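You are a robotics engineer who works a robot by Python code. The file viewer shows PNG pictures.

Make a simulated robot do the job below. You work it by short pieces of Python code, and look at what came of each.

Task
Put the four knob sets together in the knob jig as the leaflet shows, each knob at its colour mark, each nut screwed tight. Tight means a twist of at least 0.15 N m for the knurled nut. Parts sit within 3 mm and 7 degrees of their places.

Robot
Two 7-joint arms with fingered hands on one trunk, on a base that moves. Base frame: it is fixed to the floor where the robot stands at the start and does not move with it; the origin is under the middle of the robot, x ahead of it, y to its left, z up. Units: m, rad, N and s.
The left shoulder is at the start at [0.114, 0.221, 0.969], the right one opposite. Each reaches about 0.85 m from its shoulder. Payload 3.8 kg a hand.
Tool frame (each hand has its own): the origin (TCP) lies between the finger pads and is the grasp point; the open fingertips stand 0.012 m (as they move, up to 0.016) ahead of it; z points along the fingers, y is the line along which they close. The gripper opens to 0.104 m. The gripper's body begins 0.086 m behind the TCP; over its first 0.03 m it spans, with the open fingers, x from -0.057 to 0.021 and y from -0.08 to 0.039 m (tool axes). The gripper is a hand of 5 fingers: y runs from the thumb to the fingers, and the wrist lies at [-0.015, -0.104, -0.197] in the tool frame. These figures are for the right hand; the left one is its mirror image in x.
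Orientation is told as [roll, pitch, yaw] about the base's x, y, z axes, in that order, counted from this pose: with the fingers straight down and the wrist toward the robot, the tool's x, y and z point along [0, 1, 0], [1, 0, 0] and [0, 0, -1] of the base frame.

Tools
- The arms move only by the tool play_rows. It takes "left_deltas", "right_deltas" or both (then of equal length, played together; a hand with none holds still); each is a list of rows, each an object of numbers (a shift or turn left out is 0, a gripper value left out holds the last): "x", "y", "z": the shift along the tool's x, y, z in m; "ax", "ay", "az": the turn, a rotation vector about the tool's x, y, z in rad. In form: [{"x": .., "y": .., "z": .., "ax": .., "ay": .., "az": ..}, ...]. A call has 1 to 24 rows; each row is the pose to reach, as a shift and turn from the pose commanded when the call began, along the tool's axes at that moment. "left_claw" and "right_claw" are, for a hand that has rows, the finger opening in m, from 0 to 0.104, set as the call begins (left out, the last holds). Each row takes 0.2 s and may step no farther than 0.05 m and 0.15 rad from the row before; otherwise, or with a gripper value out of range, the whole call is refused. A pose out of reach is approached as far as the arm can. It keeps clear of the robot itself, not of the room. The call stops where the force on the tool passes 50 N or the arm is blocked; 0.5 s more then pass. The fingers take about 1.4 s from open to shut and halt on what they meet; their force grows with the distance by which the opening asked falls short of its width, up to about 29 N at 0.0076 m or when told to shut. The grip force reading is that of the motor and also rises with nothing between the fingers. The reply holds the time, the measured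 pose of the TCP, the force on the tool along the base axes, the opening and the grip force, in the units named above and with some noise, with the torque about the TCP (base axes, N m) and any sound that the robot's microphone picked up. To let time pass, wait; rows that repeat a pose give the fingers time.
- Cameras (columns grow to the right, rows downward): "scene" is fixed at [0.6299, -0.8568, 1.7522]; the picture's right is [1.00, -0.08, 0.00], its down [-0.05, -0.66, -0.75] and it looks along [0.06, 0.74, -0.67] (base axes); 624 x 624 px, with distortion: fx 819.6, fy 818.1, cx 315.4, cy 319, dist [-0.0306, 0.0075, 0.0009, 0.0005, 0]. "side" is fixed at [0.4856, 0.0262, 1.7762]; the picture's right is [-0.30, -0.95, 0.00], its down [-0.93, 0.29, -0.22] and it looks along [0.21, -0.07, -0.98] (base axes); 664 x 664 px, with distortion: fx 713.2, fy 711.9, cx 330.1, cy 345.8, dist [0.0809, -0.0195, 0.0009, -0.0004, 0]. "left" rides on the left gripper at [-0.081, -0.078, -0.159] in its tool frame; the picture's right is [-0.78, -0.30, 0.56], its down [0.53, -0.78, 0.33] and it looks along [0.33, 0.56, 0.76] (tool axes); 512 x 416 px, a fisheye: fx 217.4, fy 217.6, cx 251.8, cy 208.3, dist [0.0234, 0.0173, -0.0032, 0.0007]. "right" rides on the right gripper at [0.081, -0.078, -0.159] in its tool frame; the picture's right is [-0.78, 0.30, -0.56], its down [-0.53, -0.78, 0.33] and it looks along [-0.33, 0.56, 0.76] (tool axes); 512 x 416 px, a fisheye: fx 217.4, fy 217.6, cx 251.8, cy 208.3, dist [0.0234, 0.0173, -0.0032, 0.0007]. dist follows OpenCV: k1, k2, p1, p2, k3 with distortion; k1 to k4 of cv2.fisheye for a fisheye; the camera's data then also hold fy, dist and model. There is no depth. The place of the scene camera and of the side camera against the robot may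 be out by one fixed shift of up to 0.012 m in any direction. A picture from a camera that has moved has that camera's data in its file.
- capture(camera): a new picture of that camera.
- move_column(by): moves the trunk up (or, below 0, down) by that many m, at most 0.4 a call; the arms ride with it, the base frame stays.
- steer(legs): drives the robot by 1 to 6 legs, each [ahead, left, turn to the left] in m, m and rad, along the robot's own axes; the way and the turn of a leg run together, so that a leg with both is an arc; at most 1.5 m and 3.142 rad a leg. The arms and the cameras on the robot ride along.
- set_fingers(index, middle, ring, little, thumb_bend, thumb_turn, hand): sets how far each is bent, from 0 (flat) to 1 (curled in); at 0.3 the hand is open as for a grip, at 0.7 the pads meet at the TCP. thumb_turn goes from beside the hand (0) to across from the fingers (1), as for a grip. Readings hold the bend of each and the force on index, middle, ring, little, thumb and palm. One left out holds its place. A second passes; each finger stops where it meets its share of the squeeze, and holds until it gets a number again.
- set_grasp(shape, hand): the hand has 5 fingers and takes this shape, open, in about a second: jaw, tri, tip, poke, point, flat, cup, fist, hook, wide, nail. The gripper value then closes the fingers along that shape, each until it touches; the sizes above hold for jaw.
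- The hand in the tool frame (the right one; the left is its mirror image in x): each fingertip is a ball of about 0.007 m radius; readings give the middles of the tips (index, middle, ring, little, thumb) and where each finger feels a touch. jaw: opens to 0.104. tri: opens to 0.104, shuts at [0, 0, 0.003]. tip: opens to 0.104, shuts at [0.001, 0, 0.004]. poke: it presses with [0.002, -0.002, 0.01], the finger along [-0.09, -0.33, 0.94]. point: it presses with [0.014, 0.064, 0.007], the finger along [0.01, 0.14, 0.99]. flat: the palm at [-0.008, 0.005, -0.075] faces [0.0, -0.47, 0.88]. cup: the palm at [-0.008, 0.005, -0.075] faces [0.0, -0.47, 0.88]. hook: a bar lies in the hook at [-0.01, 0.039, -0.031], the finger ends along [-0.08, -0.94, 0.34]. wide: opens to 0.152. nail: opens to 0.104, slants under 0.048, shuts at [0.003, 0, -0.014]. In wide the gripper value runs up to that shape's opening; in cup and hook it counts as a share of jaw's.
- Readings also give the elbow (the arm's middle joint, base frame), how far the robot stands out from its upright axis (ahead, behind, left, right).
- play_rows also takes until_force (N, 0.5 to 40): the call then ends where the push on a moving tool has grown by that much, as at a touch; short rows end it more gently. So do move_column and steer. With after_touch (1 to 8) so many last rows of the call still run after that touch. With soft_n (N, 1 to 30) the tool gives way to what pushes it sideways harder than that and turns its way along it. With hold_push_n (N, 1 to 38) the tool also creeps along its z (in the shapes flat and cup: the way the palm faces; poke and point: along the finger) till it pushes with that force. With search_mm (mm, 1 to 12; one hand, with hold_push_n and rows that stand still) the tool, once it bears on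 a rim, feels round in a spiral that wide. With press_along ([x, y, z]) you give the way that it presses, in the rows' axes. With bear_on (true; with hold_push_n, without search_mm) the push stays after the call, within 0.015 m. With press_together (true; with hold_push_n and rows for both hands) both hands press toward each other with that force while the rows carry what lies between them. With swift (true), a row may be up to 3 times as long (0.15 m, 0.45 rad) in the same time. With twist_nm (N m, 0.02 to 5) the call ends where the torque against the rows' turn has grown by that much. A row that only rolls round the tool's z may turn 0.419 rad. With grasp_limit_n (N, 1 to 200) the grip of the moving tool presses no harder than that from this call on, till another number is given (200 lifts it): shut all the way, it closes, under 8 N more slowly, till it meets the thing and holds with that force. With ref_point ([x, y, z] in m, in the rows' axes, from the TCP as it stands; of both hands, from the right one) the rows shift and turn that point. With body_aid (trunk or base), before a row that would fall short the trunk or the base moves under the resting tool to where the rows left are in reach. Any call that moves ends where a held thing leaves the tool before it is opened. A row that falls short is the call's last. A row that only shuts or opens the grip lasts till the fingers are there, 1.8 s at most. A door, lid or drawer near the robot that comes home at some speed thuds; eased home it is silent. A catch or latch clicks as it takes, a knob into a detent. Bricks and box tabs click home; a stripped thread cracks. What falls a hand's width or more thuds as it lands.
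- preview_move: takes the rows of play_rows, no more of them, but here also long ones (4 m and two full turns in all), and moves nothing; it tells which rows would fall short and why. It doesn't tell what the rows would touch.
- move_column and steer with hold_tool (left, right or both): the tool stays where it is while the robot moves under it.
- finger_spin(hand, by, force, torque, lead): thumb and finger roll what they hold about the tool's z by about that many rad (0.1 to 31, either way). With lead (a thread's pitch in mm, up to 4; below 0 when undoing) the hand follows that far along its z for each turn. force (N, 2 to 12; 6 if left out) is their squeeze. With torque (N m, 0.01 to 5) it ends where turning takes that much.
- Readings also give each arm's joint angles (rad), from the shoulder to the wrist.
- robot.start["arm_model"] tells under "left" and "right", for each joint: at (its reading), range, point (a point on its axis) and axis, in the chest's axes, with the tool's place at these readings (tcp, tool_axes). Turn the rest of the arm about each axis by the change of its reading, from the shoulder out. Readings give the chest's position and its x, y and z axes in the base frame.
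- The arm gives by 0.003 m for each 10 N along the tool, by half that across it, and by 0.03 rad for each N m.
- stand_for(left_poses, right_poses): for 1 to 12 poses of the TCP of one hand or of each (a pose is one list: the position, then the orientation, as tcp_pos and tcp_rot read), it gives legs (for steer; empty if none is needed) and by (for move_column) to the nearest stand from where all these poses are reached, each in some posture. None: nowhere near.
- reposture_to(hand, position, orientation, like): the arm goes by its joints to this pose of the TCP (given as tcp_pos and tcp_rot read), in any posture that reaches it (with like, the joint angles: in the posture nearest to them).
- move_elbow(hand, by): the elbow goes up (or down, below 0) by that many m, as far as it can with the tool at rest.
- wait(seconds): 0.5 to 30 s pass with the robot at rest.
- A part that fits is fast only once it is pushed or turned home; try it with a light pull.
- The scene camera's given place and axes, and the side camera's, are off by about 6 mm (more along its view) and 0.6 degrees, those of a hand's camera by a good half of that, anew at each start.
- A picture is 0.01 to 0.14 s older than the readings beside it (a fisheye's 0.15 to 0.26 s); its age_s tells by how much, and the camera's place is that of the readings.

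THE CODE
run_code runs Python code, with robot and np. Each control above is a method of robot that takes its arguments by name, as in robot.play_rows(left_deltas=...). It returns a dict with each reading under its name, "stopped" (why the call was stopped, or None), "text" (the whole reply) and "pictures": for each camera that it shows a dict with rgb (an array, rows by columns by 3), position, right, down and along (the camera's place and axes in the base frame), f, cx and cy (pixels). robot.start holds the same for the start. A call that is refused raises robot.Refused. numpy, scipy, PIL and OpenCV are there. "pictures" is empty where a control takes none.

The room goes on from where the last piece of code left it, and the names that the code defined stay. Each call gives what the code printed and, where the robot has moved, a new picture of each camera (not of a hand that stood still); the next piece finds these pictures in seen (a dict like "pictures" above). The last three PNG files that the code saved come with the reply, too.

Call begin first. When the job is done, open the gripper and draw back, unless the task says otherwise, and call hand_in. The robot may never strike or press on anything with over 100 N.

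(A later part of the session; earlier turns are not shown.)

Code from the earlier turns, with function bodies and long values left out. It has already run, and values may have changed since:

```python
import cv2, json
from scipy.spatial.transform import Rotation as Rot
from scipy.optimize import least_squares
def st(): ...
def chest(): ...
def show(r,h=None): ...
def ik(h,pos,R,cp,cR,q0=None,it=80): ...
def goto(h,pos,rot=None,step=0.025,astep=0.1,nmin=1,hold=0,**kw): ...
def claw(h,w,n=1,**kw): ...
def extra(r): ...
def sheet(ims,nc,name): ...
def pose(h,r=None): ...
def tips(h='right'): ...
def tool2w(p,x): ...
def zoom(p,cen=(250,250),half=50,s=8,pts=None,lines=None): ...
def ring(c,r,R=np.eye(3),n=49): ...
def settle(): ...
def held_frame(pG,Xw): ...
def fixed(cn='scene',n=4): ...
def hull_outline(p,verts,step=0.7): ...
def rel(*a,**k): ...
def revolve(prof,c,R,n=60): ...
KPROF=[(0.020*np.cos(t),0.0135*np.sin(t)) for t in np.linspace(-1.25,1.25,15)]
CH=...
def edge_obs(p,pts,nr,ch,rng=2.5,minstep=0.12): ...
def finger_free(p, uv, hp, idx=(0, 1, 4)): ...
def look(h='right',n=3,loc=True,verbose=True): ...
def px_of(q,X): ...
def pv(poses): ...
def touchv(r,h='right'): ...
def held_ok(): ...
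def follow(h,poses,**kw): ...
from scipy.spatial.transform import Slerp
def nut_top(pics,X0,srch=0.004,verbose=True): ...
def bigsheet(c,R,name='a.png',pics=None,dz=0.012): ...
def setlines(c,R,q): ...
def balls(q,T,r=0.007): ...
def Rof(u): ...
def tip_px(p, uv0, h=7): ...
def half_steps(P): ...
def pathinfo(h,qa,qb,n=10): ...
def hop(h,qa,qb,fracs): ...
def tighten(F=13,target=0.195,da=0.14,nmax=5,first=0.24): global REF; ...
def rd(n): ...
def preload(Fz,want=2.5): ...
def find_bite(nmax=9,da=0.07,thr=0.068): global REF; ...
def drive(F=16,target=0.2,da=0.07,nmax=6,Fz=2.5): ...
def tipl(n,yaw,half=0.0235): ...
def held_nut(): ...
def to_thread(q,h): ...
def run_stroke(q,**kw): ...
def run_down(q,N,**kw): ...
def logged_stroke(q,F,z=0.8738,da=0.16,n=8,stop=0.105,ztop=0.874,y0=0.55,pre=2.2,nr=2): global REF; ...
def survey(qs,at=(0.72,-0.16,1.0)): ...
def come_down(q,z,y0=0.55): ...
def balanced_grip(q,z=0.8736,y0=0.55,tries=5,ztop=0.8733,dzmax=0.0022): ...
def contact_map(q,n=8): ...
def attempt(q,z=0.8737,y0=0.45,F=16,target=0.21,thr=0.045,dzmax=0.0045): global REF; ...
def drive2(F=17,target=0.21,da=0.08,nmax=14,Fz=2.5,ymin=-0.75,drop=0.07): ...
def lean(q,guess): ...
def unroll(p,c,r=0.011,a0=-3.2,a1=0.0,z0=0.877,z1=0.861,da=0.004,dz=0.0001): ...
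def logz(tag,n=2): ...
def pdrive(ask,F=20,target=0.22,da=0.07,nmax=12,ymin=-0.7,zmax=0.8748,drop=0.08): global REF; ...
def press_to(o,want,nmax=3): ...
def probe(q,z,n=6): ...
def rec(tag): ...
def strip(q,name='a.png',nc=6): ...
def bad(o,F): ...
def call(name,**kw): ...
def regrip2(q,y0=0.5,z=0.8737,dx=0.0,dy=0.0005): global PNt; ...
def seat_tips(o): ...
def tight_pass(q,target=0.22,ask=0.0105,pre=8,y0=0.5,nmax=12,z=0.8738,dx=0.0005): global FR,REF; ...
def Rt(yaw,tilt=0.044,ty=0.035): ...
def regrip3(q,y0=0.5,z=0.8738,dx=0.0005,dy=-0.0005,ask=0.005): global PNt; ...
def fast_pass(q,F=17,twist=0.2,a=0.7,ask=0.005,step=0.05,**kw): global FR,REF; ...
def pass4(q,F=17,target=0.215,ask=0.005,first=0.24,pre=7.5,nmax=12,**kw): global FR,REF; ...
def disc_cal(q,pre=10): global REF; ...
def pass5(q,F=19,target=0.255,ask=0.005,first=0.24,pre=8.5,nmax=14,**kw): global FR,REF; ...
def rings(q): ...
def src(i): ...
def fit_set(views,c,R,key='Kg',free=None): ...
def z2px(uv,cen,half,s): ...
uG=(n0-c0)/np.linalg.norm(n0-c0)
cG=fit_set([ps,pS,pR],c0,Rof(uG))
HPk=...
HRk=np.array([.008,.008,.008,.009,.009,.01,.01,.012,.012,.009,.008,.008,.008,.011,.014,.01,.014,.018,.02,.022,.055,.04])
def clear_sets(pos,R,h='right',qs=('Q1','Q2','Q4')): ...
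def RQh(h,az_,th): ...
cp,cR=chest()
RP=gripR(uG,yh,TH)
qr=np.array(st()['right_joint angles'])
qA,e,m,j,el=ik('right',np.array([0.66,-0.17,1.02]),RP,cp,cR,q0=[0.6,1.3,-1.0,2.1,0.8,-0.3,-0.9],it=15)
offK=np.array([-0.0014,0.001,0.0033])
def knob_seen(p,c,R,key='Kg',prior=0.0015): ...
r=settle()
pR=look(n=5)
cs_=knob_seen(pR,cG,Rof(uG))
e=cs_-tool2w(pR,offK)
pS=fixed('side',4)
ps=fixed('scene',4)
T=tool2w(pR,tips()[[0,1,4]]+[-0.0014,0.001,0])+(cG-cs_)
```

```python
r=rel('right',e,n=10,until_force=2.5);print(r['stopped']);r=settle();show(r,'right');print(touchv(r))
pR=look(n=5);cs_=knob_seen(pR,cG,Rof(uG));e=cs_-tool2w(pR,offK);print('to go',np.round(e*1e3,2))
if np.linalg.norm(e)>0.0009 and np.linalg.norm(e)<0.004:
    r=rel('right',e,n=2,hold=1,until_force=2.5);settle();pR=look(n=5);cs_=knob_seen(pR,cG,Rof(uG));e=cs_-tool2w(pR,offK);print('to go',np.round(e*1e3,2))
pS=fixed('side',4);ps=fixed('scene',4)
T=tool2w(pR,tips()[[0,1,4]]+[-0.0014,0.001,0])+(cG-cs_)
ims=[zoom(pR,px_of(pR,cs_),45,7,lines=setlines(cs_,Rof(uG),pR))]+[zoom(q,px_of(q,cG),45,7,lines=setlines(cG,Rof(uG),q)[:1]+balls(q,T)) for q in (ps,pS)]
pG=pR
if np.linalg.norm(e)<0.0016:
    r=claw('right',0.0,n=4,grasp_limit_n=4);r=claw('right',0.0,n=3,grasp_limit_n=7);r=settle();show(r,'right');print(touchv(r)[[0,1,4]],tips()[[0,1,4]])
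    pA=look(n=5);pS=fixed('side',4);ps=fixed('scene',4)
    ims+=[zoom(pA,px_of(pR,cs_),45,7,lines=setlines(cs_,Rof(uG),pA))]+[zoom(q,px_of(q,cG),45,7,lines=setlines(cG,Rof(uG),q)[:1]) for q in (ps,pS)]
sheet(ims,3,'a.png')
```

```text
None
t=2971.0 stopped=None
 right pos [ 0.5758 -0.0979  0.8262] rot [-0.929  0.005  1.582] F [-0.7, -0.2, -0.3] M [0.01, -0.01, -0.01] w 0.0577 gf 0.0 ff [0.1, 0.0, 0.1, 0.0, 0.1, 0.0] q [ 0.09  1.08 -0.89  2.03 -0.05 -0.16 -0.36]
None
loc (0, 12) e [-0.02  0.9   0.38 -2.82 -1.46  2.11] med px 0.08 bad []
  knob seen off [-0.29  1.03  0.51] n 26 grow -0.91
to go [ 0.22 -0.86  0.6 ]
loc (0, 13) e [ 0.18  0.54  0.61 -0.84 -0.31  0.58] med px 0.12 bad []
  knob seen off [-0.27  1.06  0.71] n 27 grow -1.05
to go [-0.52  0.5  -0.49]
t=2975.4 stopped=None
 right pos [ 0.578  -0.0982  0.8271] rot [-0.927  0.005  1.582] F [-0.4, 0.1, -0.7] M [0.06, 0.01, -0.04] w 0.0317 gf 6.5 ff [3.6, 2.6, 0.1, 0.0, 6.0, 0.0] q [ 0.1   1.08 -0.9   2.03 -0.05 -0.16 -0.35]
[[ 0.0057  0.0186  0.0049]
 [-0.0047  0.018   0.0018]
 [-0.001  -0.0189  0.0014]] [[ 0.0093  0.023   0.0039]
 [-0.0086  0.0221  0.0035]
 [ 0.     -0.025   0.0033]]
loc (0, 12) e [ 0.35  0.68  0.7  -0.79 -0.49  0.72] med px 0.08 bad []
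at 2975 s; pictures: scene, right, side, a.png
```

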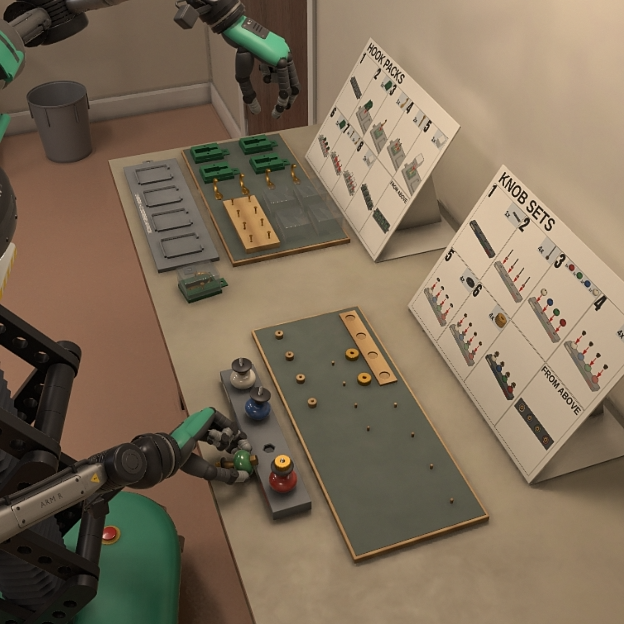

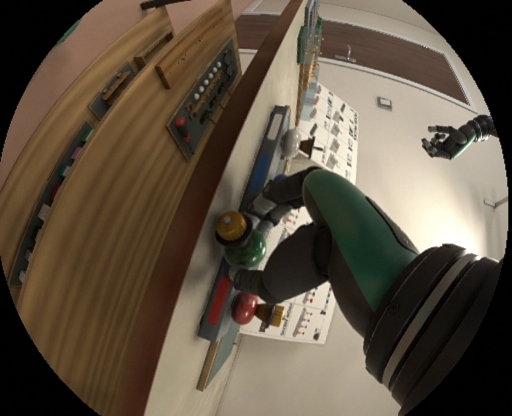

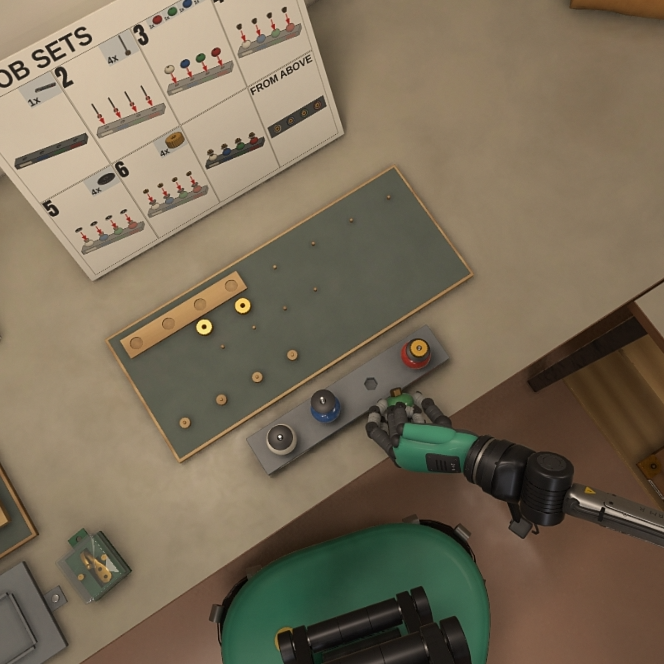

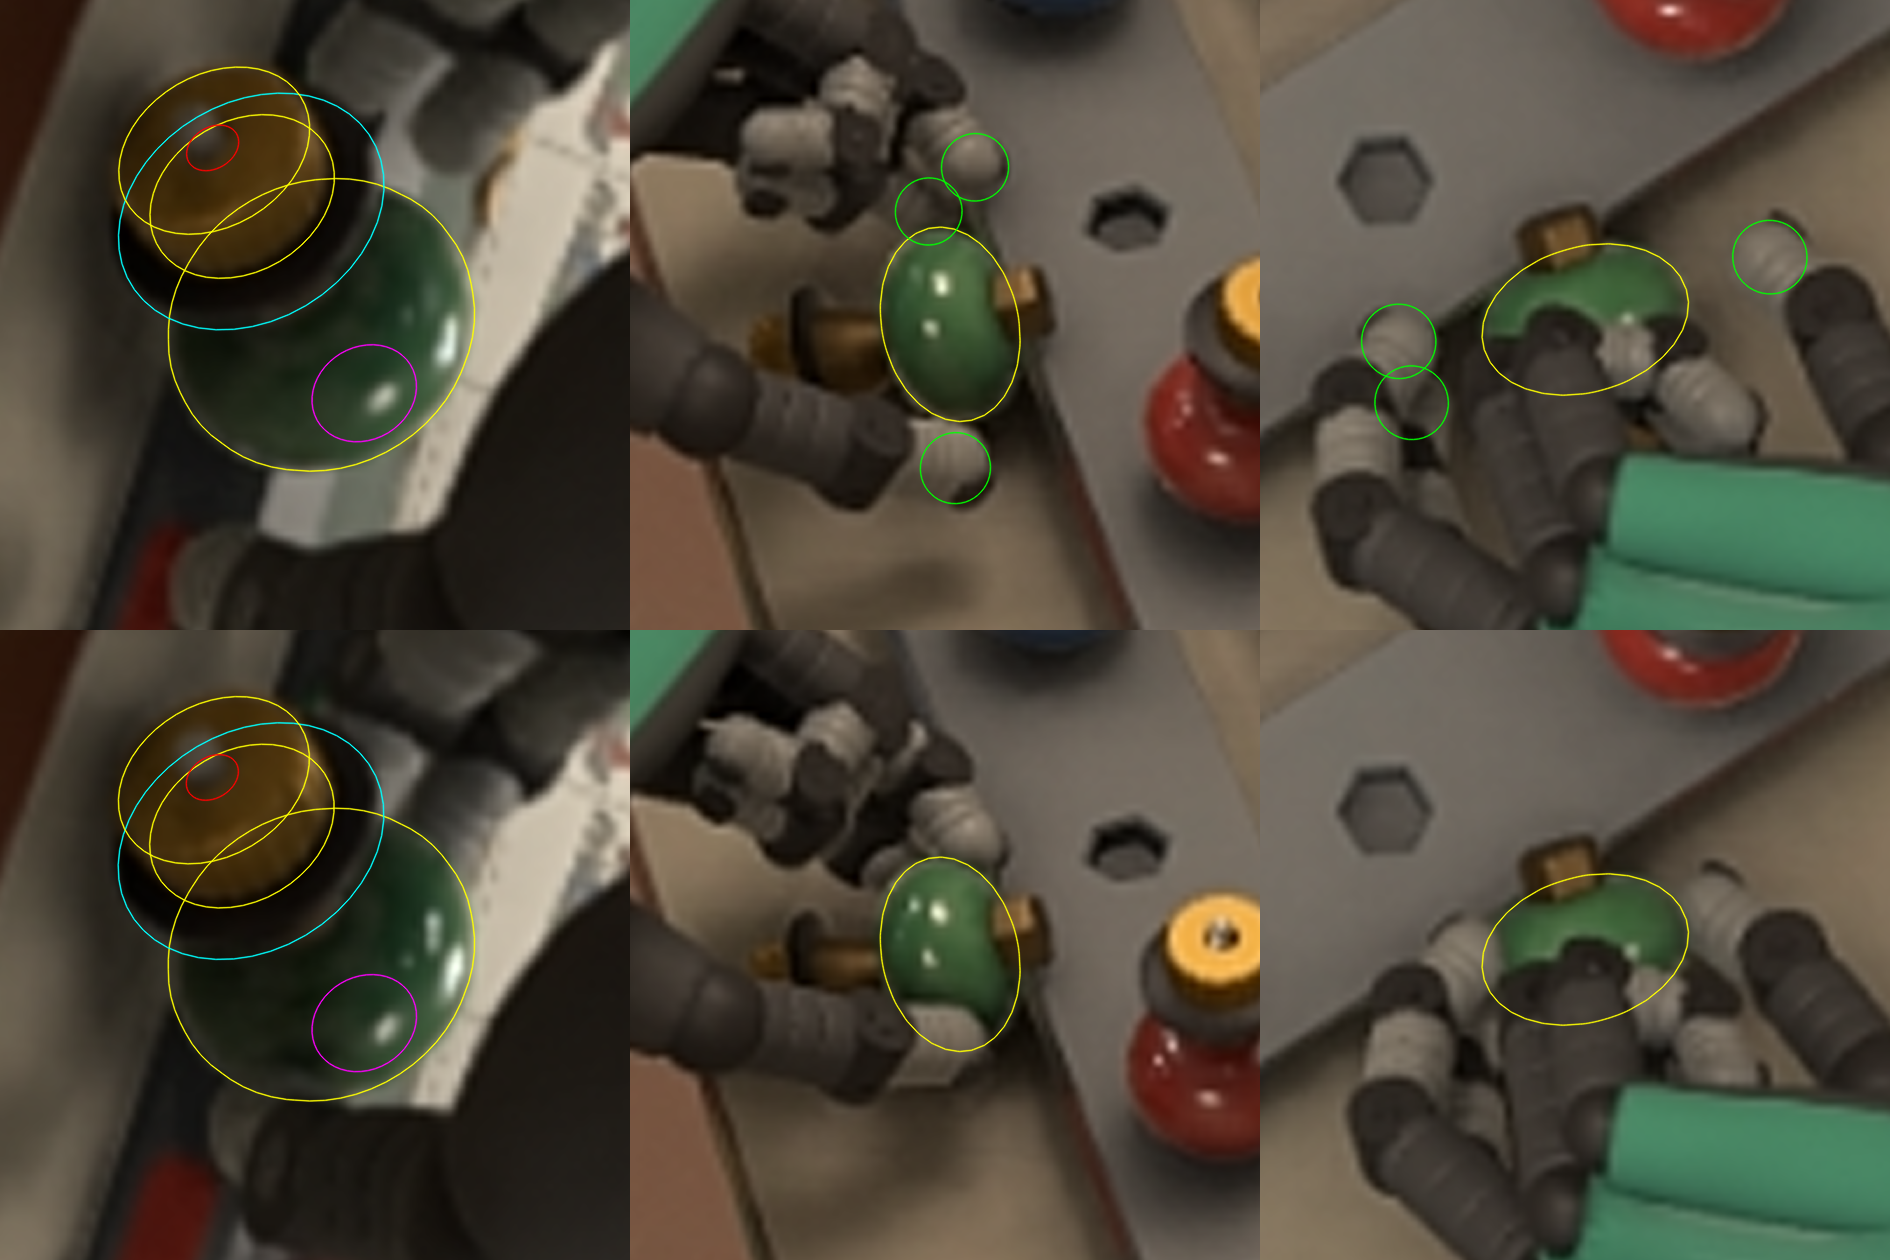

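```python
r=claw('right',0.0,n=3,grasp_limit_n=11);r=settle();print(r['right_width'],r['right_finger forces'],touchv(r)[[0,1,4]].tolist())
pB=look(verbose=False)
r=rel('right',[-0.001,0,0.015],n=6);r=call('wait',seconds=1.0);print(r['right_width'],r['right_finger forces'],r['right_force'],touchv(r)[[0,1,4]].tolist())
pC=look();ps=fixed('scene',4);pS=fixed('side',4)
uv=px_of(pA,cs_+uG*0.015)
sheet([zoom(q,uv,40,6) for q in (pA,pB,pC)]+[zoom(ps,px_of(ps,cG+[0,0.03,0.015]),60,4)],4,'a.png')
```

```text
0.0302 [5.7, 4.5, 0.1, 0.0, 10.3, 0.0] [[0.0058, 0.0188, 0.0048], [-0.0059, 0.0173, 0.0034], [-0.0004, -0.019, 0.0031]]
0.0304 [4.9, 4.7, 0.0, 0.0, 10.4, 0.0] [0.6, 0.3, -2.0] [[0.0068, 0.0171, 0.0048], [-0.0054, 0.0167, 0.002], [0.0007, -0.0198, 0.0026]]
loc (0, 13) e [ 0.    0.73  0.21 -2.12 -0.44  0.77] med px 0.09 bad []
at 2979 s; pictures: scene, right, side, a.png
```

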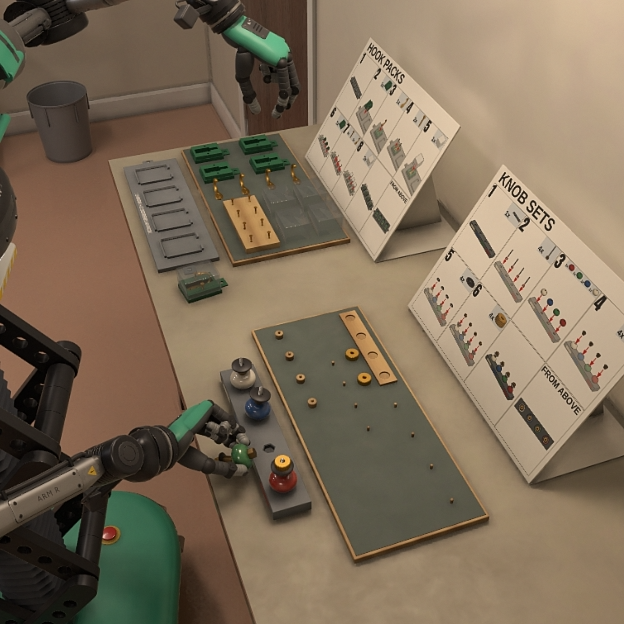

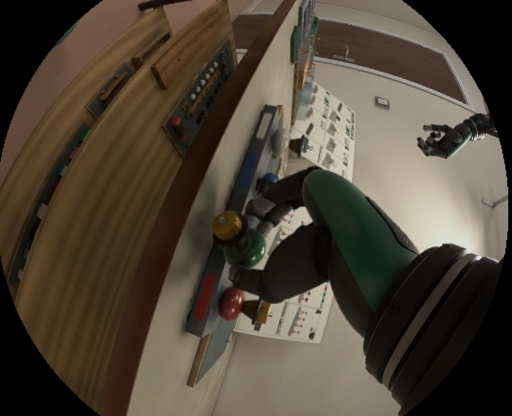

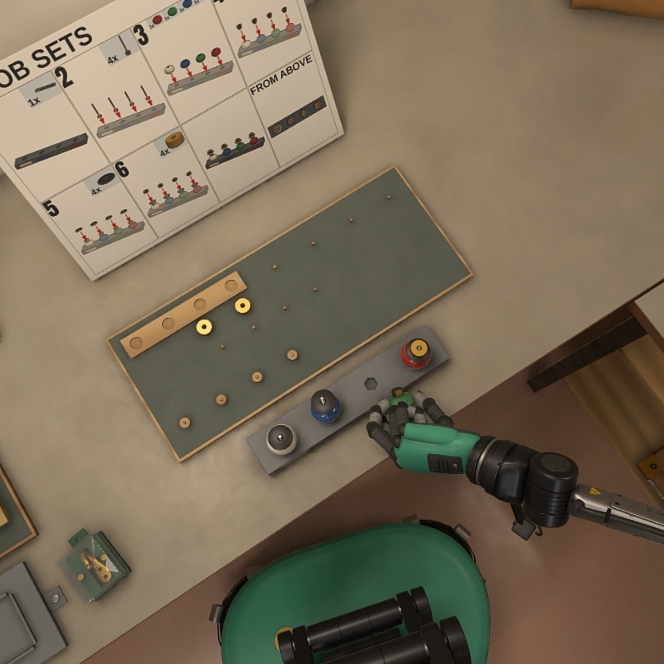

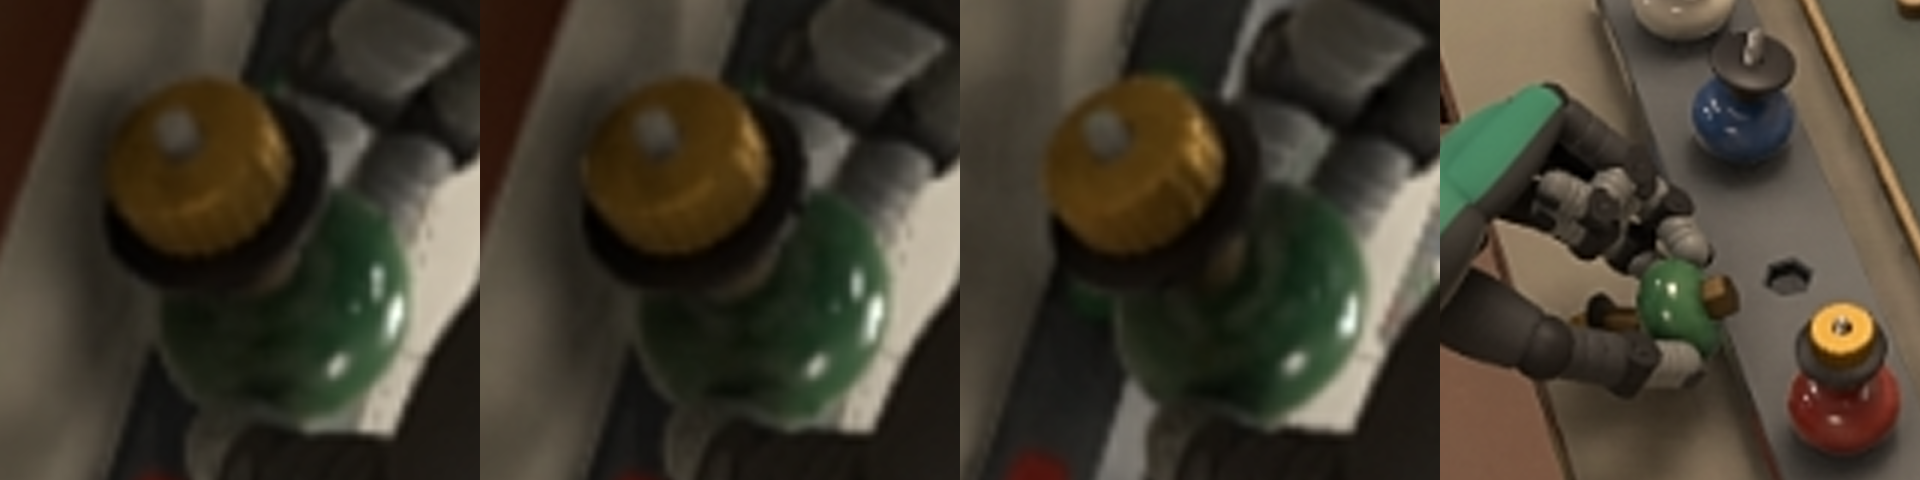

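```python
r=goto('right',[0.58,-0.098,0.93],None,step=0.008);assert held_ok()
r=goto('right',[0.76,-0.10,0.93],None,step=0.01);r=settle();show(r,'right');assert held_ok()
pD=look(verbose=False)
cp,cR=chest();qa=np.array(st()['right_joint angles']);pa,Ra=pose('right');RQ=RQh('right',72,55);pM2=np.array([0.775,-0.10,0.92])
qb,e,m,j,el=ik('right',pM2,RQ,cp,cR,q0=np.r_[qa[:6],qa[6]+2.1],it=16);print(np.round(qa,2),np.round(qb,2),e,m,el)
sl=Slerp([0,1],Rot.from_matrix([Ra,RQ]));ut=np.array([np.sin(0.96),0,-np.cos(0.96)]);q=qa.copy();poses=[]
print('angle',np.linalg.norm(Rot.from_matrix(RQ@Ra.T).as_rotvec()))
for i,s in enumerate(np.arange(1,25)/24):
    R=sl(s).as_matrix();pp=pa+(pM2-pa)*s+[0,0,0.015*np.sin(np.pi*s)];q,e,m,j,el=ik('right',pp,R,cp,cR,q0=q,it=15);P=pp+HPk@R.T;k=(P[:,2]-HRk).argmin();poses.append((pp,R))
    if i%3==2: print(round(s,2),np.round(q,2),round(e,4),round(m,2),'u',np.round(R@ut,2),'low',k,np.round(P[k]-[0,0,HRk[k]],3),'cam',np.round(P[18],3),clear_sets(pp,R)[0])
print(pv(poses))
sheet([zoom(q_,uv,40,6) for q_ in (pC,pD)],2,'a.png')
```

```text
t=2987.0 stopped=None
 right pos [ 0.761  -0.0985  0.9305] rot [-0.93   0.007  1.582] F [-0.8, -0.8, -1.0] M [-0.04, -0.02, -0.01] w 0.0296 gf 10.6 ff [5.3, 3.9, 0.0, 0.0, 10.2, 0.1] q [ 1.2   0.97 -1.62  1.7   1.2  -0.16 -1.06]
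[ 1.2   0.97 -1.62  1.7   1.2  -0.16 -1.06] [ 0.77  0.89 -1.12  1.54  0.76 -0.24  1.51] 3.0069570611718074e-16 0.9705468419403369 [ 0.3481 -0.3841  1.1152]
angle 2.448000917173898
0.12 [ 1.15  0.97 -1.54  1.67  1.28 -0.15 -0.88] 0.0 0.84 u [-0.97  0.19 -0.14] low 2 [ 0.76  -0.132  0.917] cam [ 0.582 -0.159  0.977] (0.0905, 'Q4', 18)
0.25 [ 1.07  0.97 -1.43  1.65  1.29 -0.16 -0.63] 0.0 0.86 u [-0.94  0.34  0.06] low 2 [ 0.755 -0.128  0.915] cam [ 0.584 -0.142  0.998] (0.0967, 'Q4', 16)
0.38 [ 0.98  0.96 -1.31  1.64  1.26 -0.19 -0.34] 0.0 0.88 u [-0.85  0.45  0.29] low 2 [ 0.75  -0.123  0.913] cam [ 0.591 -0.13   1.02 ] (0.0916, 'Q4', 15)
0.5 [ 0.88  0.94 -1.18  1.62  1.19 -0.22 -0.04] 0.0 0.9 u [-0.71  0.48  0.51] low 2 [ 0.745 -0.116  0.912] cam [ 0.603 -0.123  1.041] (0.0875, 'Q4', 15)
0.62 [ 0.77  0.9  -1.04  1.6   1.12 -0.25  0.25] 0.0 0.92 u [-0.54  0.45  0.71] low 2 [ 0.742 -0.108  0.911] cam [ 0.619 -0.122  1.059] (0.0852, 'Q4', 15)
0.75 [ 0.67  0.86 -0.91  1.58  1.06 -0.3   0.53] 0.0 0.94 u [-0.36  0.35  0.87] low 2 [ 0.741 -0.1    0.91 ] cam [ 0.637 -0.128  1.071] (0.085, 'Q4', 15)
0.88 [ 0.57  0.8  -0.79  1.56  1.   -0.36  0.79] 0.0 0.95 u [-0.17  0.2   0.97] low 2 [ 0.741 -0.093  0.91 ] cam [ 0.656 -0.139  1.078] (0.087, 'Q4', 15)
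1.0 [ 0.48  0.73 -0.68  1.54  0.95 -0.42  1.04] 0.0 0.97 u [0. 0. 1.] low 1 [ 0.801 -0.11   0.903] cam [ 0.675 -0.156  1.078] (0.0861, 'Q4', 16)
every row is in reach
at 2987 s; pictures: scene, right, side, a.png
```

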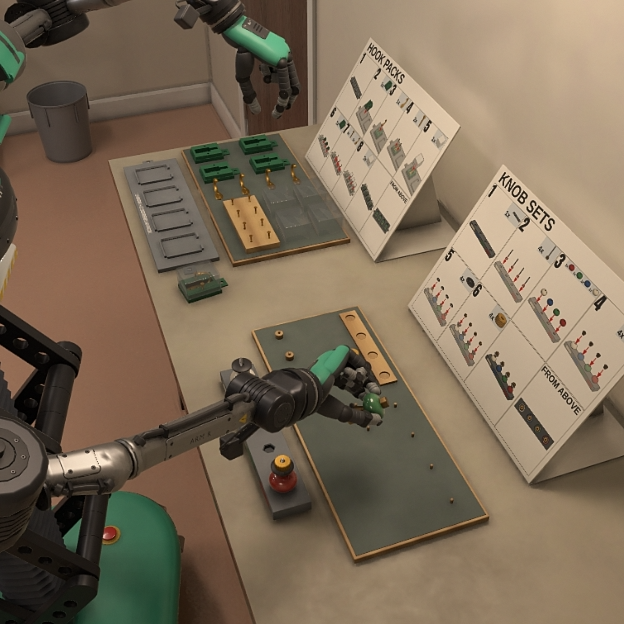

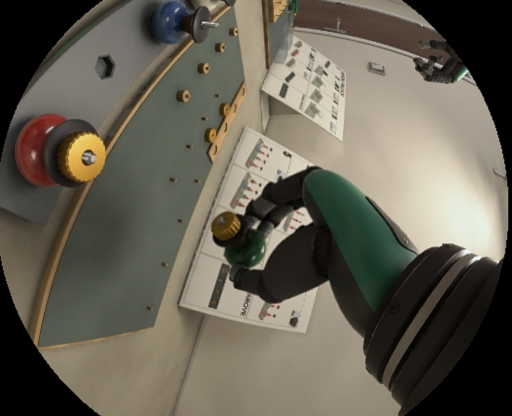

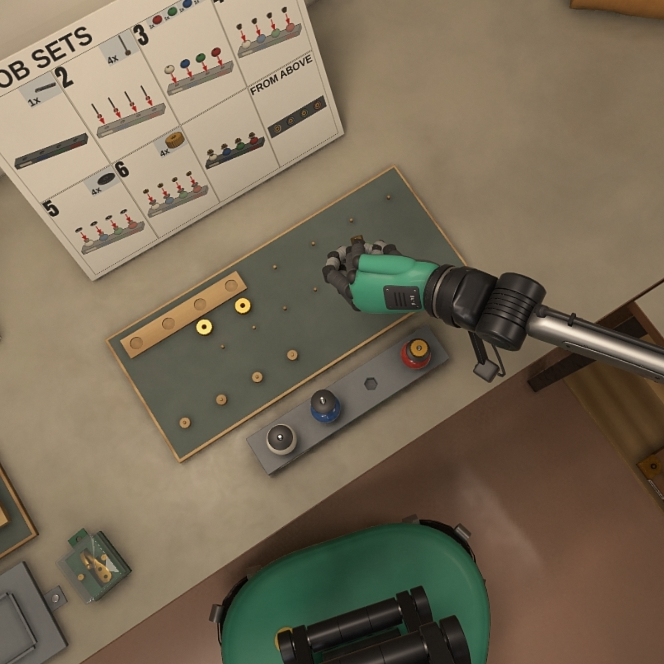

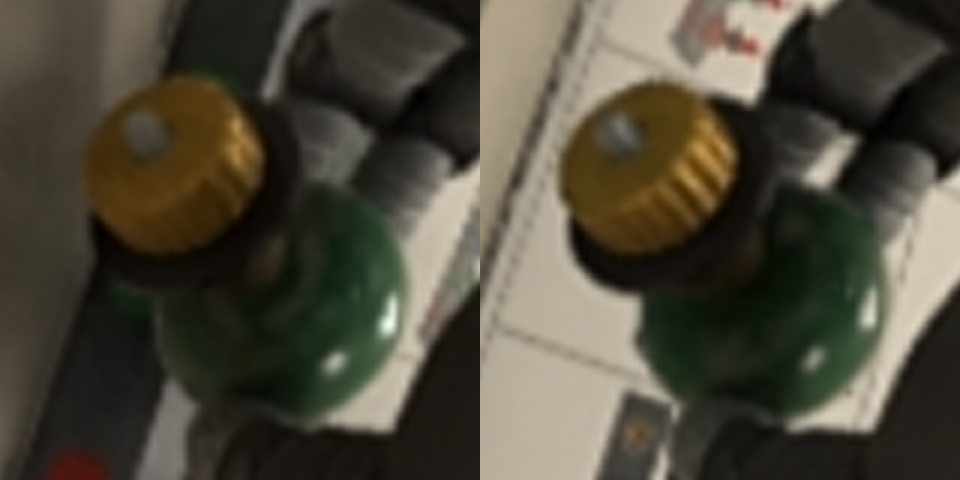

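```python
for a_,b_ in [(0,12),(12,24)]:
    r=follow('right',half_steps(poses[a_:b_]));print(r['stopped'],extra(r));show(r,'right')
    if r['stopped'] or not held_ok(): break
r=goto('right',np.array([0.78,-0.105,0.875])-RQ@offK,RQ,step=0.008)
r=settle();print(touchv(r)[[0,1,4]].tolist())
pR=look(n=6);ps=fixed('scene',8);pS=fixed('side',8)
c=tool2w(pR,offK);print(c)
bigsheet(c,np.eye(3),pics=(pR,ps,pS))
```

```text
None ["right joints allow a turn about the tool's z of: [0.0, 0.0]"]
t=2992.3 stopped=None
 right pos [ 0.768  -0.0993  0.9413] rot [ 0.012 -0.508  0.64 ] F [-0.5, -0.1, -2.0] M [-0.03, 0.04, -0.02] w 0.0276 gf 10.5 ff [5.8, 5.1, 0.0, 0.1, 10.8, 0.0] q [ 0.92  0.95 -1.22  1.62  1.2  -0.21 -0.02]
None ["right joints allow a turn about the tool's z of: [2.269, -0.175]"]
t=2997.4 stopped=None
 right pos [ 0.7778 -0.0984  0.9202] rot [ 0.957  0.004 -0.311] F [1.3, 0.4, -0.7] M [-0.06, 0.02, -0.02] w 0.0274 gf 11.6 ff [4.9, 4.8, 0.1, 0.0, 10.0, 0.0] q [ 0.5   0.73 -0.69  1.54  0.94 -0.42  1.06]
[[0.0052, 0.0179, 0.0055], [-0.0078, 0.0167, 0.0035], [-0.0011, -0.019, 0.0037]]
loc (3, 73) e [-0.75 -0.63 -0.22  1.54  0.42 -0.74] med px 0.05 bad []
[ 0.7803 -0.1039  0.8765]
at 3000 s; pictures: scene, right, side, a.png
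```

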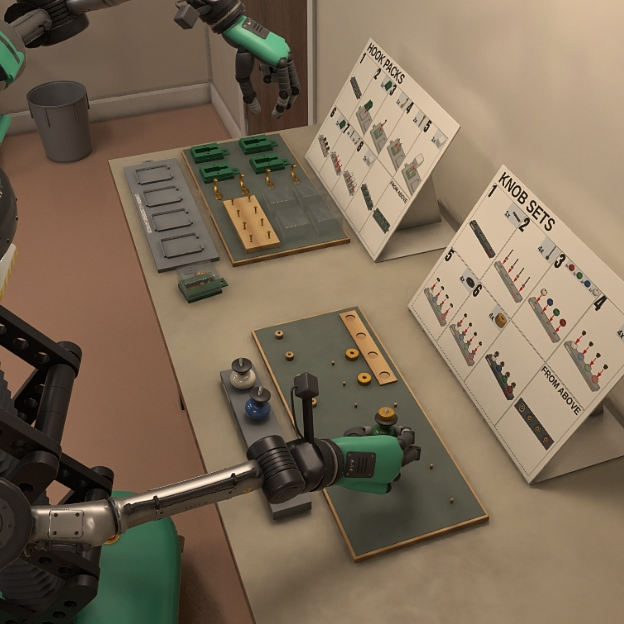

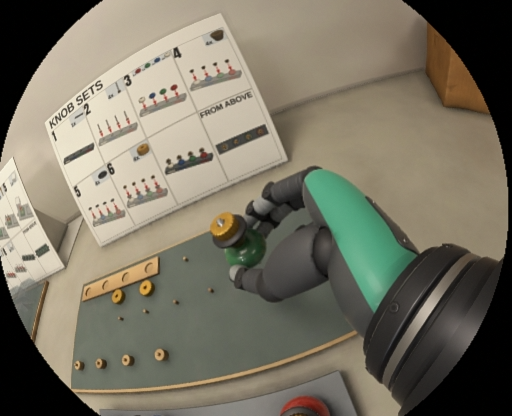

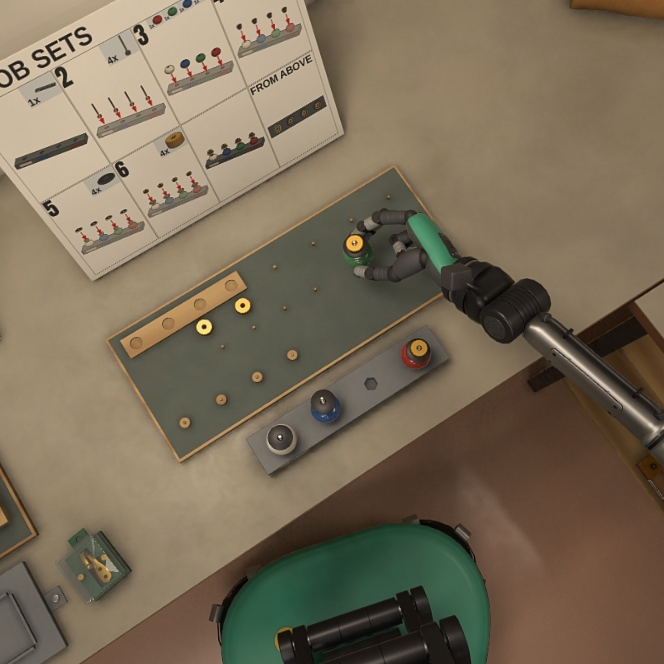

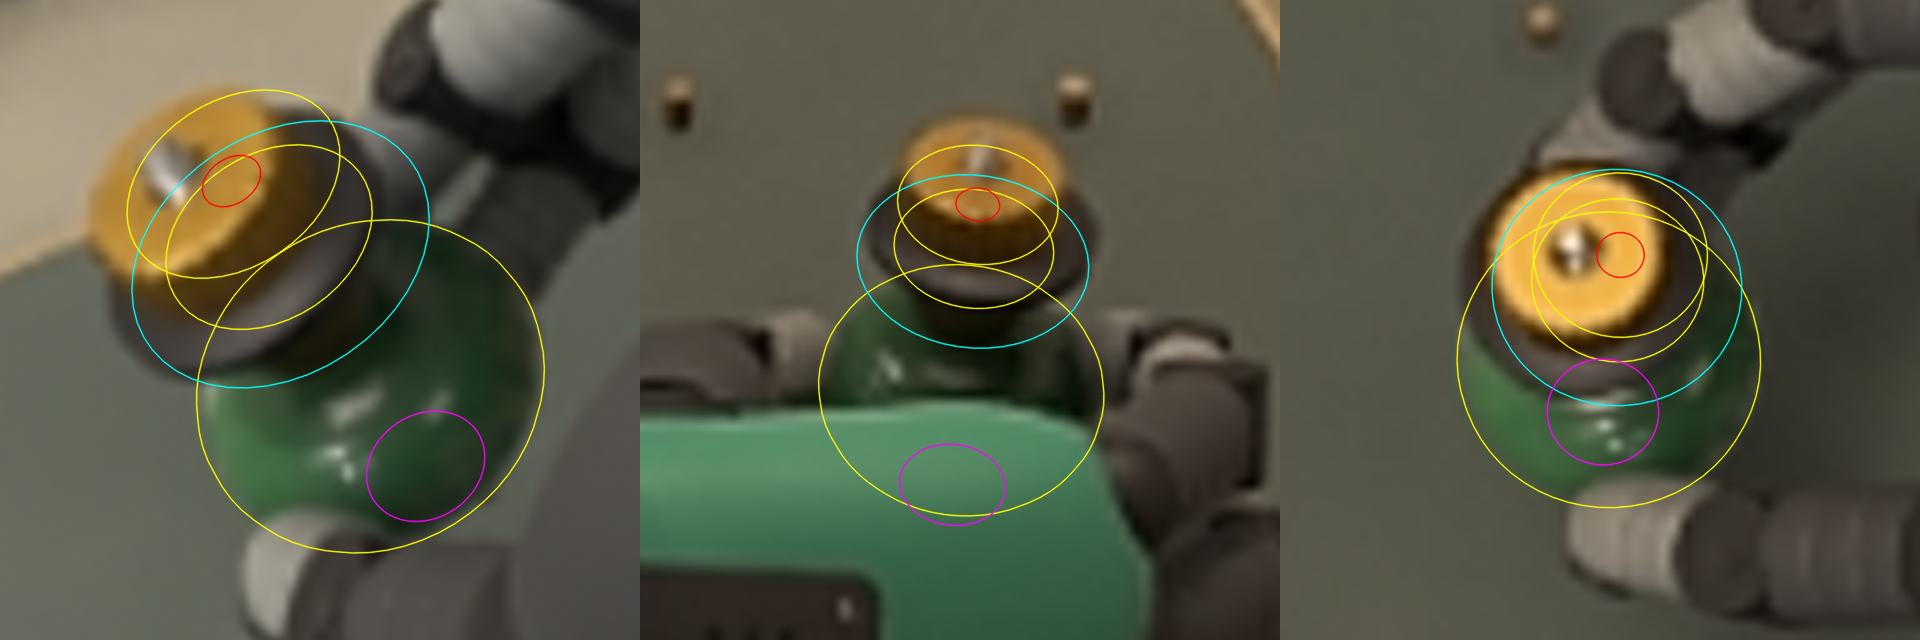

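```python
def set_pose(views,c,u,key='Kg',free=None):
    c=np.array(c,float);u=np.array(u,float)/np.linalg.norm(u)
    for k in range(2):
        NT=nut_top(views,c+u*0.0400,verbose=(k==1));u=(NT-c)/np.linalg.norm(NT-c)
        c=fit_set([v for v in views if v['cam']!='scene' or free is None],c,Rof(u),key,free=(lambda p,pts:finger_free(p,pts,views[0])) if free else None);u=(NT-c)/np.linalg.norm(NT-c)
    print('  axis',np.round(u,3),'len %.4f'%np.linalg.norm(NT-c),'lean %.1f deg'%np.degrees(np.arccos(u[2])));return c,u,NT
cS_,uS_,NT=set_pose([pR,pS,ps],c,[0.03,0.13,1],free=True)
ut=uS_@pR['vt'][1];print('in tool',np.round(ut,3),'th %.1f'%np.degrees(np.arctan2(ut[0],-ut[2])),'centre',np.round(held_frame(pR,cS_)*1e3,1))
bigsheet(cS_,Rof(uS_),pics=(pR,ps,pS))
```

```text
knob [ 0.7811 -0.1037  0.8768] grow [-0.75 -0.58] [9, 32]
  nut top [ 0.7818 -0.0982  0.9156] [('right', [-0.69, 0.1], 10.3, np.float64(4.4)), ('side', [0.48, -0.34], 10.6, np.float64(8.2)), ('scene', [0.1, 0.24], 10.0, np.float64(5.0))]
  knob [ 0.7812 -0.1037  0.8769] grow [-0.76 -0.58] [9, 32]
  axis [0.015 0.14  0.99 ] len 0.0391 lean 8.1 deg
in tool [ 0.89  -0.022 -0.455] th 62.9 centre [-0.8  1.8  3.4]
at 3000 s; pictures: a.png
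```

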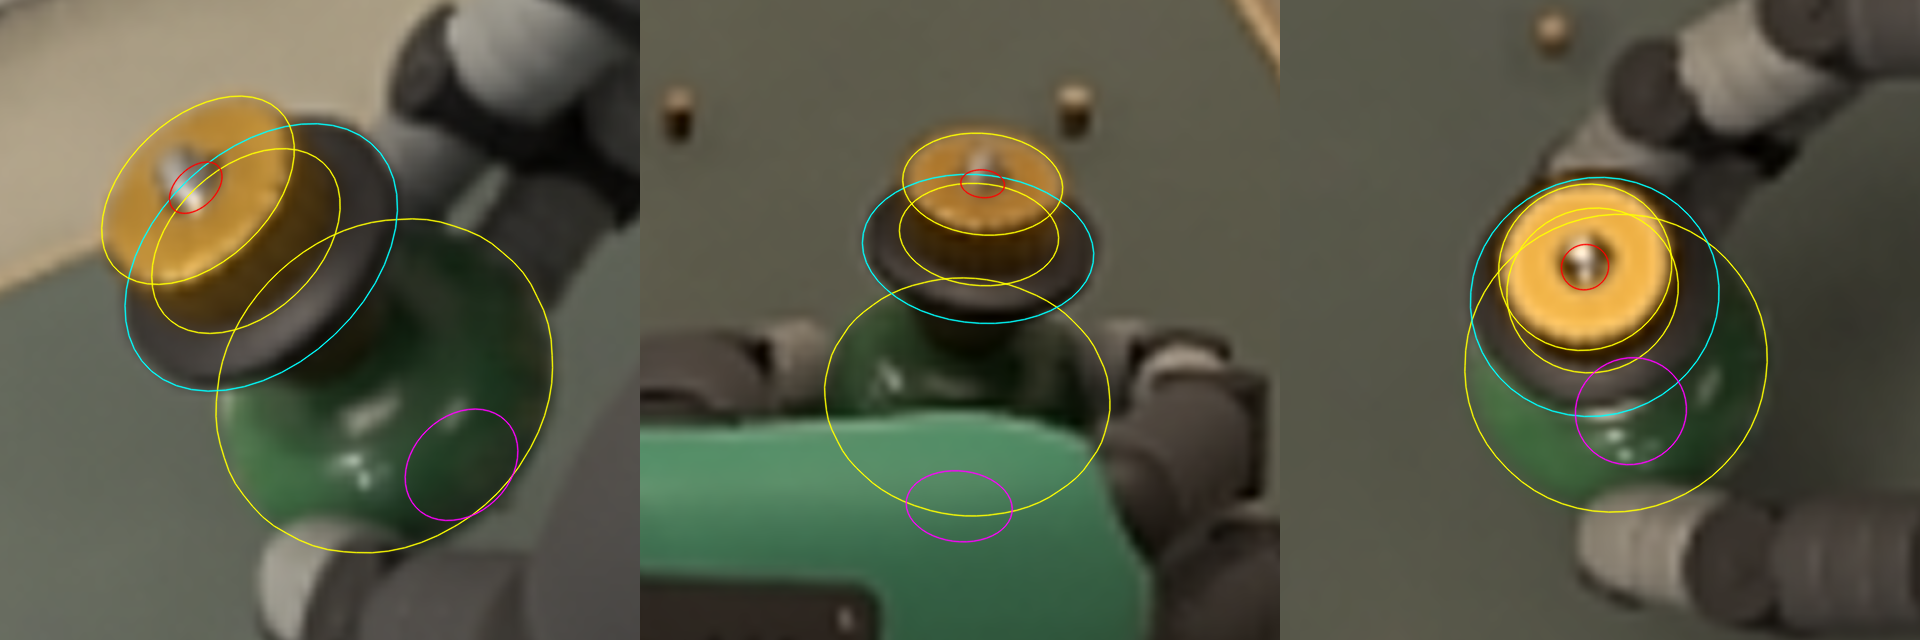

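```python
hK=held_frame(pR,cS_);uT=uS_@pR['vt'][1]
rv=np.cross(uS_,[0,0,1.]);rv=rv/np.linalg.norm(rv)*(np.arccos(uS_[2])-np.radians(1.5));RQ2=Rot.from_rotvec(rv).as_matrix()@pR['vt'][1]
SPx=np.array([0.782,-0.100]);print(clear_sets(np.r_[SPx,0.833]-RQ2@hK,RQ2))
r=goto('right',np.r_[SPx,0.855]-RQ2@hK,RQ2,step=0.005,astep=0.03);r=settle();assert held_ok()
pR=look(n=4);c=tool2w(pR,hK);print(np.round(c,4),np.round(pR['vt'][1]@uT,3))
r=rel('right',[0,0,0.830-c[2]],n=20,until_force=1.8);print(r['stopped']);r=settle();show(r,'right');print(touchv(r).tolist())
pR=look(n=6);ps=fixed('scene',8);pS=fixed('side',8);print(np.round(tool2w(pR,hK),4))
cS_,uS_,NT=set_pose([pR,pS,ps],tool2w(pR,hK),pR['vt'][1]@uT,free=True)
bigsheet(cS_,Rof(uS_),pics=(pR,ps,pS))
```

```text
((0.0318, 'Q4', 21), 0.8114)
loc (2, 73) e [-2.07 -0.41  0.35  0.52  2.04  1.02] med px 0.06 bad []
[ 0.7828 -0.0991  0.8569] [-0.001  0.025  1.   ]
stopped in row 19 (right hand): the force on the tool changed by as much as was asked; the commanded pose now lies on the row's line, as far along as the tool got
t=3006.4 stopped=None
 right pos [ 0.7826 -0.1036  0.8356] rot [ 1.073  0.014 -0.316] F [-0.8, 0.3, -0.9] M [-0.04, -0.01, -0.04] w 0.0274 gf 11.7 ff [5.4, 7.2, 0.0, 0.7, 11.1, 0.0] q [ 0.46  0.56 -0.68  1.18  1.83 -0.26  0.07]
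[[0.0061, 0.0183, 0.0057], [-0.0058, 0.0164, 0.0035], [nan, nan, nan], [-0.0502, 0.01, -0.0419], [-0.001, -0.0188, 0.003]]
loc (1, 73) e [-0.44 -0.25  0.28  1.6  -0.57 -0.33] med px 0.05 bad []
[ 0.7837 -0.0997  0.8347]
  knob [ 0.7837 -0.0993  0.8343] grow [-0.87 -0.56] [14, 32]
  nut top [ 0.7838 -0.0978  0.8735] [('right', [-0.55, -0.11], 10.5, np.float64(6.1)), ('side', [0.36, -0.26], 10.6, np.float64(7.7)), ('scene', [-0.0, 0.18], 10.4, np.float64(6.0))]
  knob [ 0.7837 -0.0993  0.8344] grow [-0.9  -0.56] [14, 32]
  axis [0.002 0.037 0.999] len 0.0392 lean 2.1 deg
at 3006 s; pictures: scene, right, side, a.png
```

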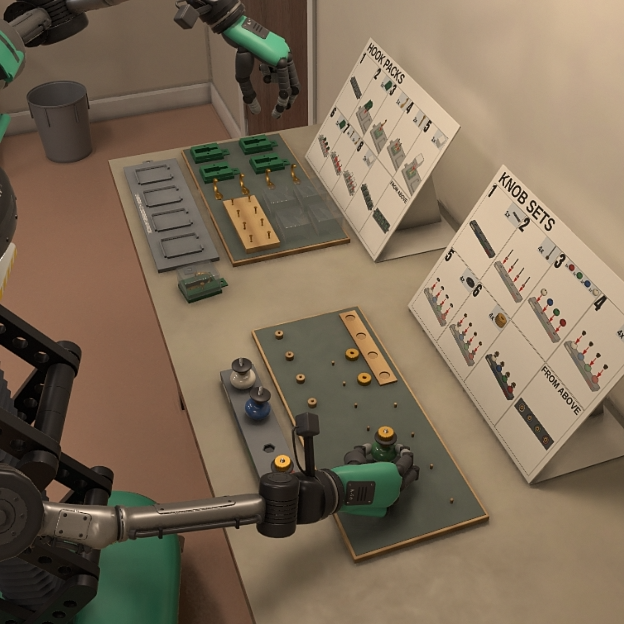

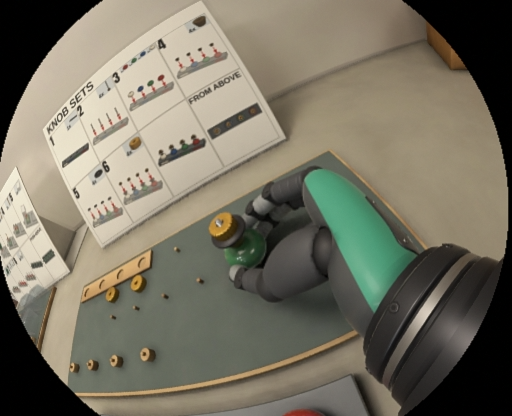

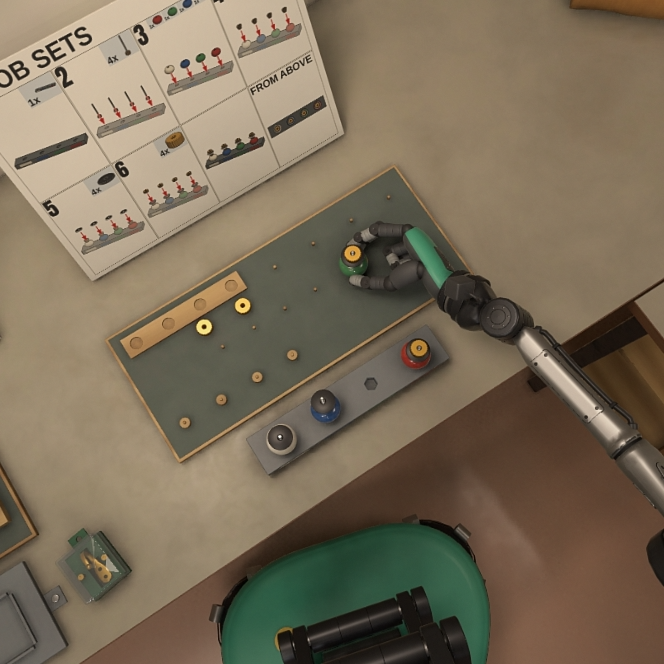

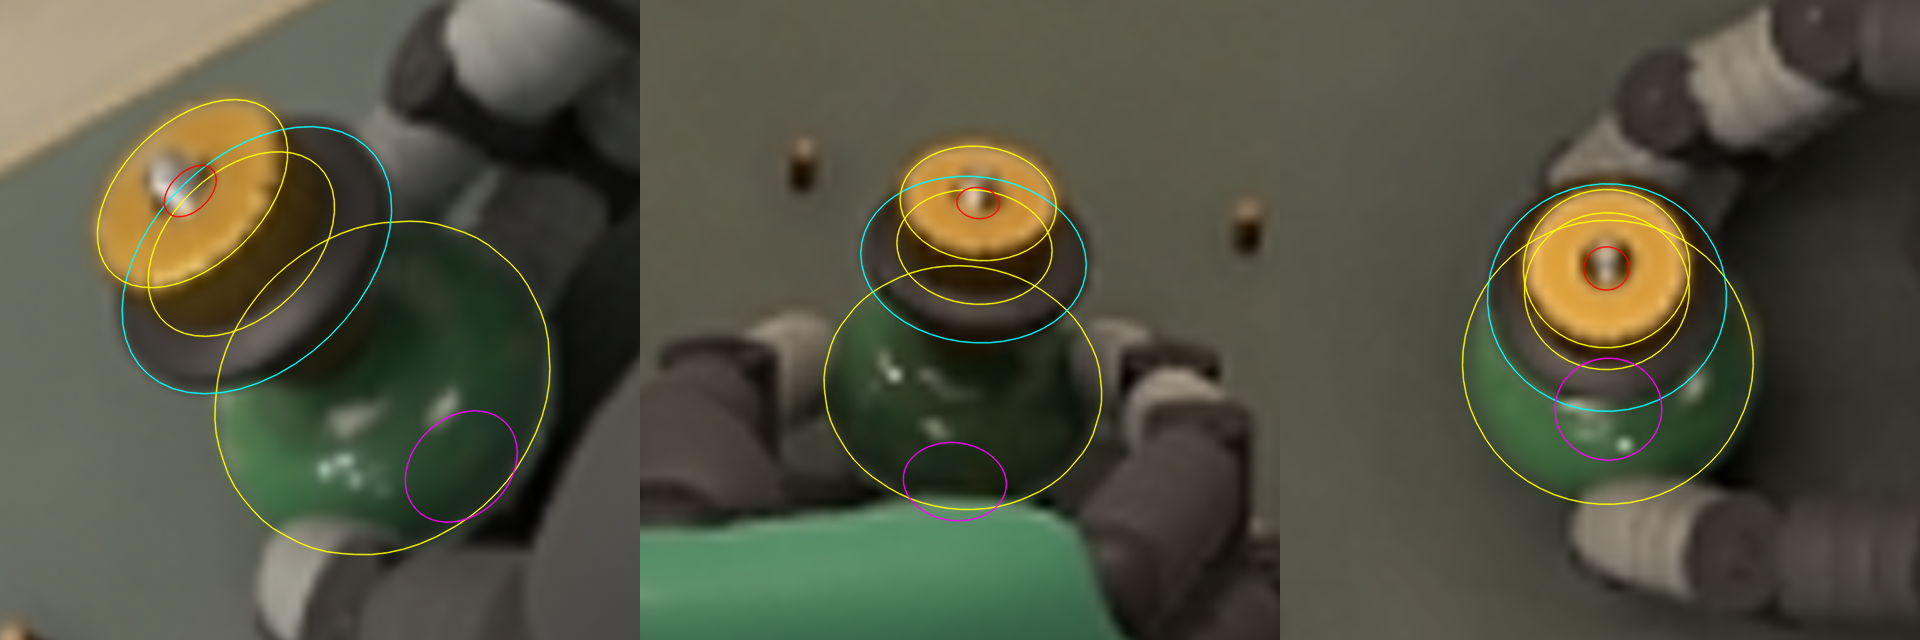

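```python
for k in range(5):
    r=rel('right',[0,0,-0.001],n=2,hold=1);r=call('wait',seconds=1.0);pR=look(n=3,verbose=False)
    uvn=tip_px(pR,px_of(pR,tool2w(pR,hK+uT*0.042)),4)
    print(k,'knob z %.4f'%tool2w(pR,hK)[2],'F',r['right_mean force'],r['right_finger forces'],'tip px',np.round(uvn,2))
    if r['right_mean force'][2]-r['right_finger forces'][3]>1.0 or r['right_mean force'][2]>5: break
pR=look(n=6);ps=fixed('scene',8);pS=fixed('side',8)
cS_,uS_,NT=set_pose([pR,pS,ps],tool2w(pR,hK),pR['vt'][1]@uT,free=True)
bigsheet(cS_,Rof(uS_),pics=(pR,ps,pS))
```

```text
0 knob z 0.8336 F [0.73, -0.07, 2.43] [5.8, 6.6, 0.0, 3.4, 11.0, 0.1] tip px [217.56 222.38]
1 knob z 0.8336 F [0.87, 0.12, 2.62] [5.9, 6.6, 0.0, 3.4, 10.8, 0.0] tip px [217.56 222.39]
2 knob z 0.8334 F [-0.44, -1.15, 4.68] [6.2, 6.3, 0.1, 4.2, 11.0, 0.0] tip px [217.44 221.48]
3 knob z 0.8330 F [0.09, -0.73, 7.53] [7.0, 5.9, 0.0, 5.6, 11.0, 0.0] tip px [217.6  221.29]
loc (1, 73) e [-0.99 -1.5   0.19  2.01  0.42 -0.9 ] med px 0.05 bad []
  knob [ 0.7837 -0.0993  0.834 ] grow [-0.87 -0.49] [13, 32]
  nut top [ 0.7847 -0.0979  0.8728] [('right', [-0.6, -0.29], 10.5, np.float64(5.9)), ('side', [0.26, -0.17], 10.7, np.float64(7.3)), ('scene', [0.07, 0.31], 10.4, np.float64(6.0))]
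  knob [ 0.7838 -0.0992  0.8338] grow [-0.89 -0.49] [13, 32]
  axis [0.021 0.034 0.999] len 0.0390 lean 2.3 deg
at 3013 s; pictures: scene, side, a.png
```

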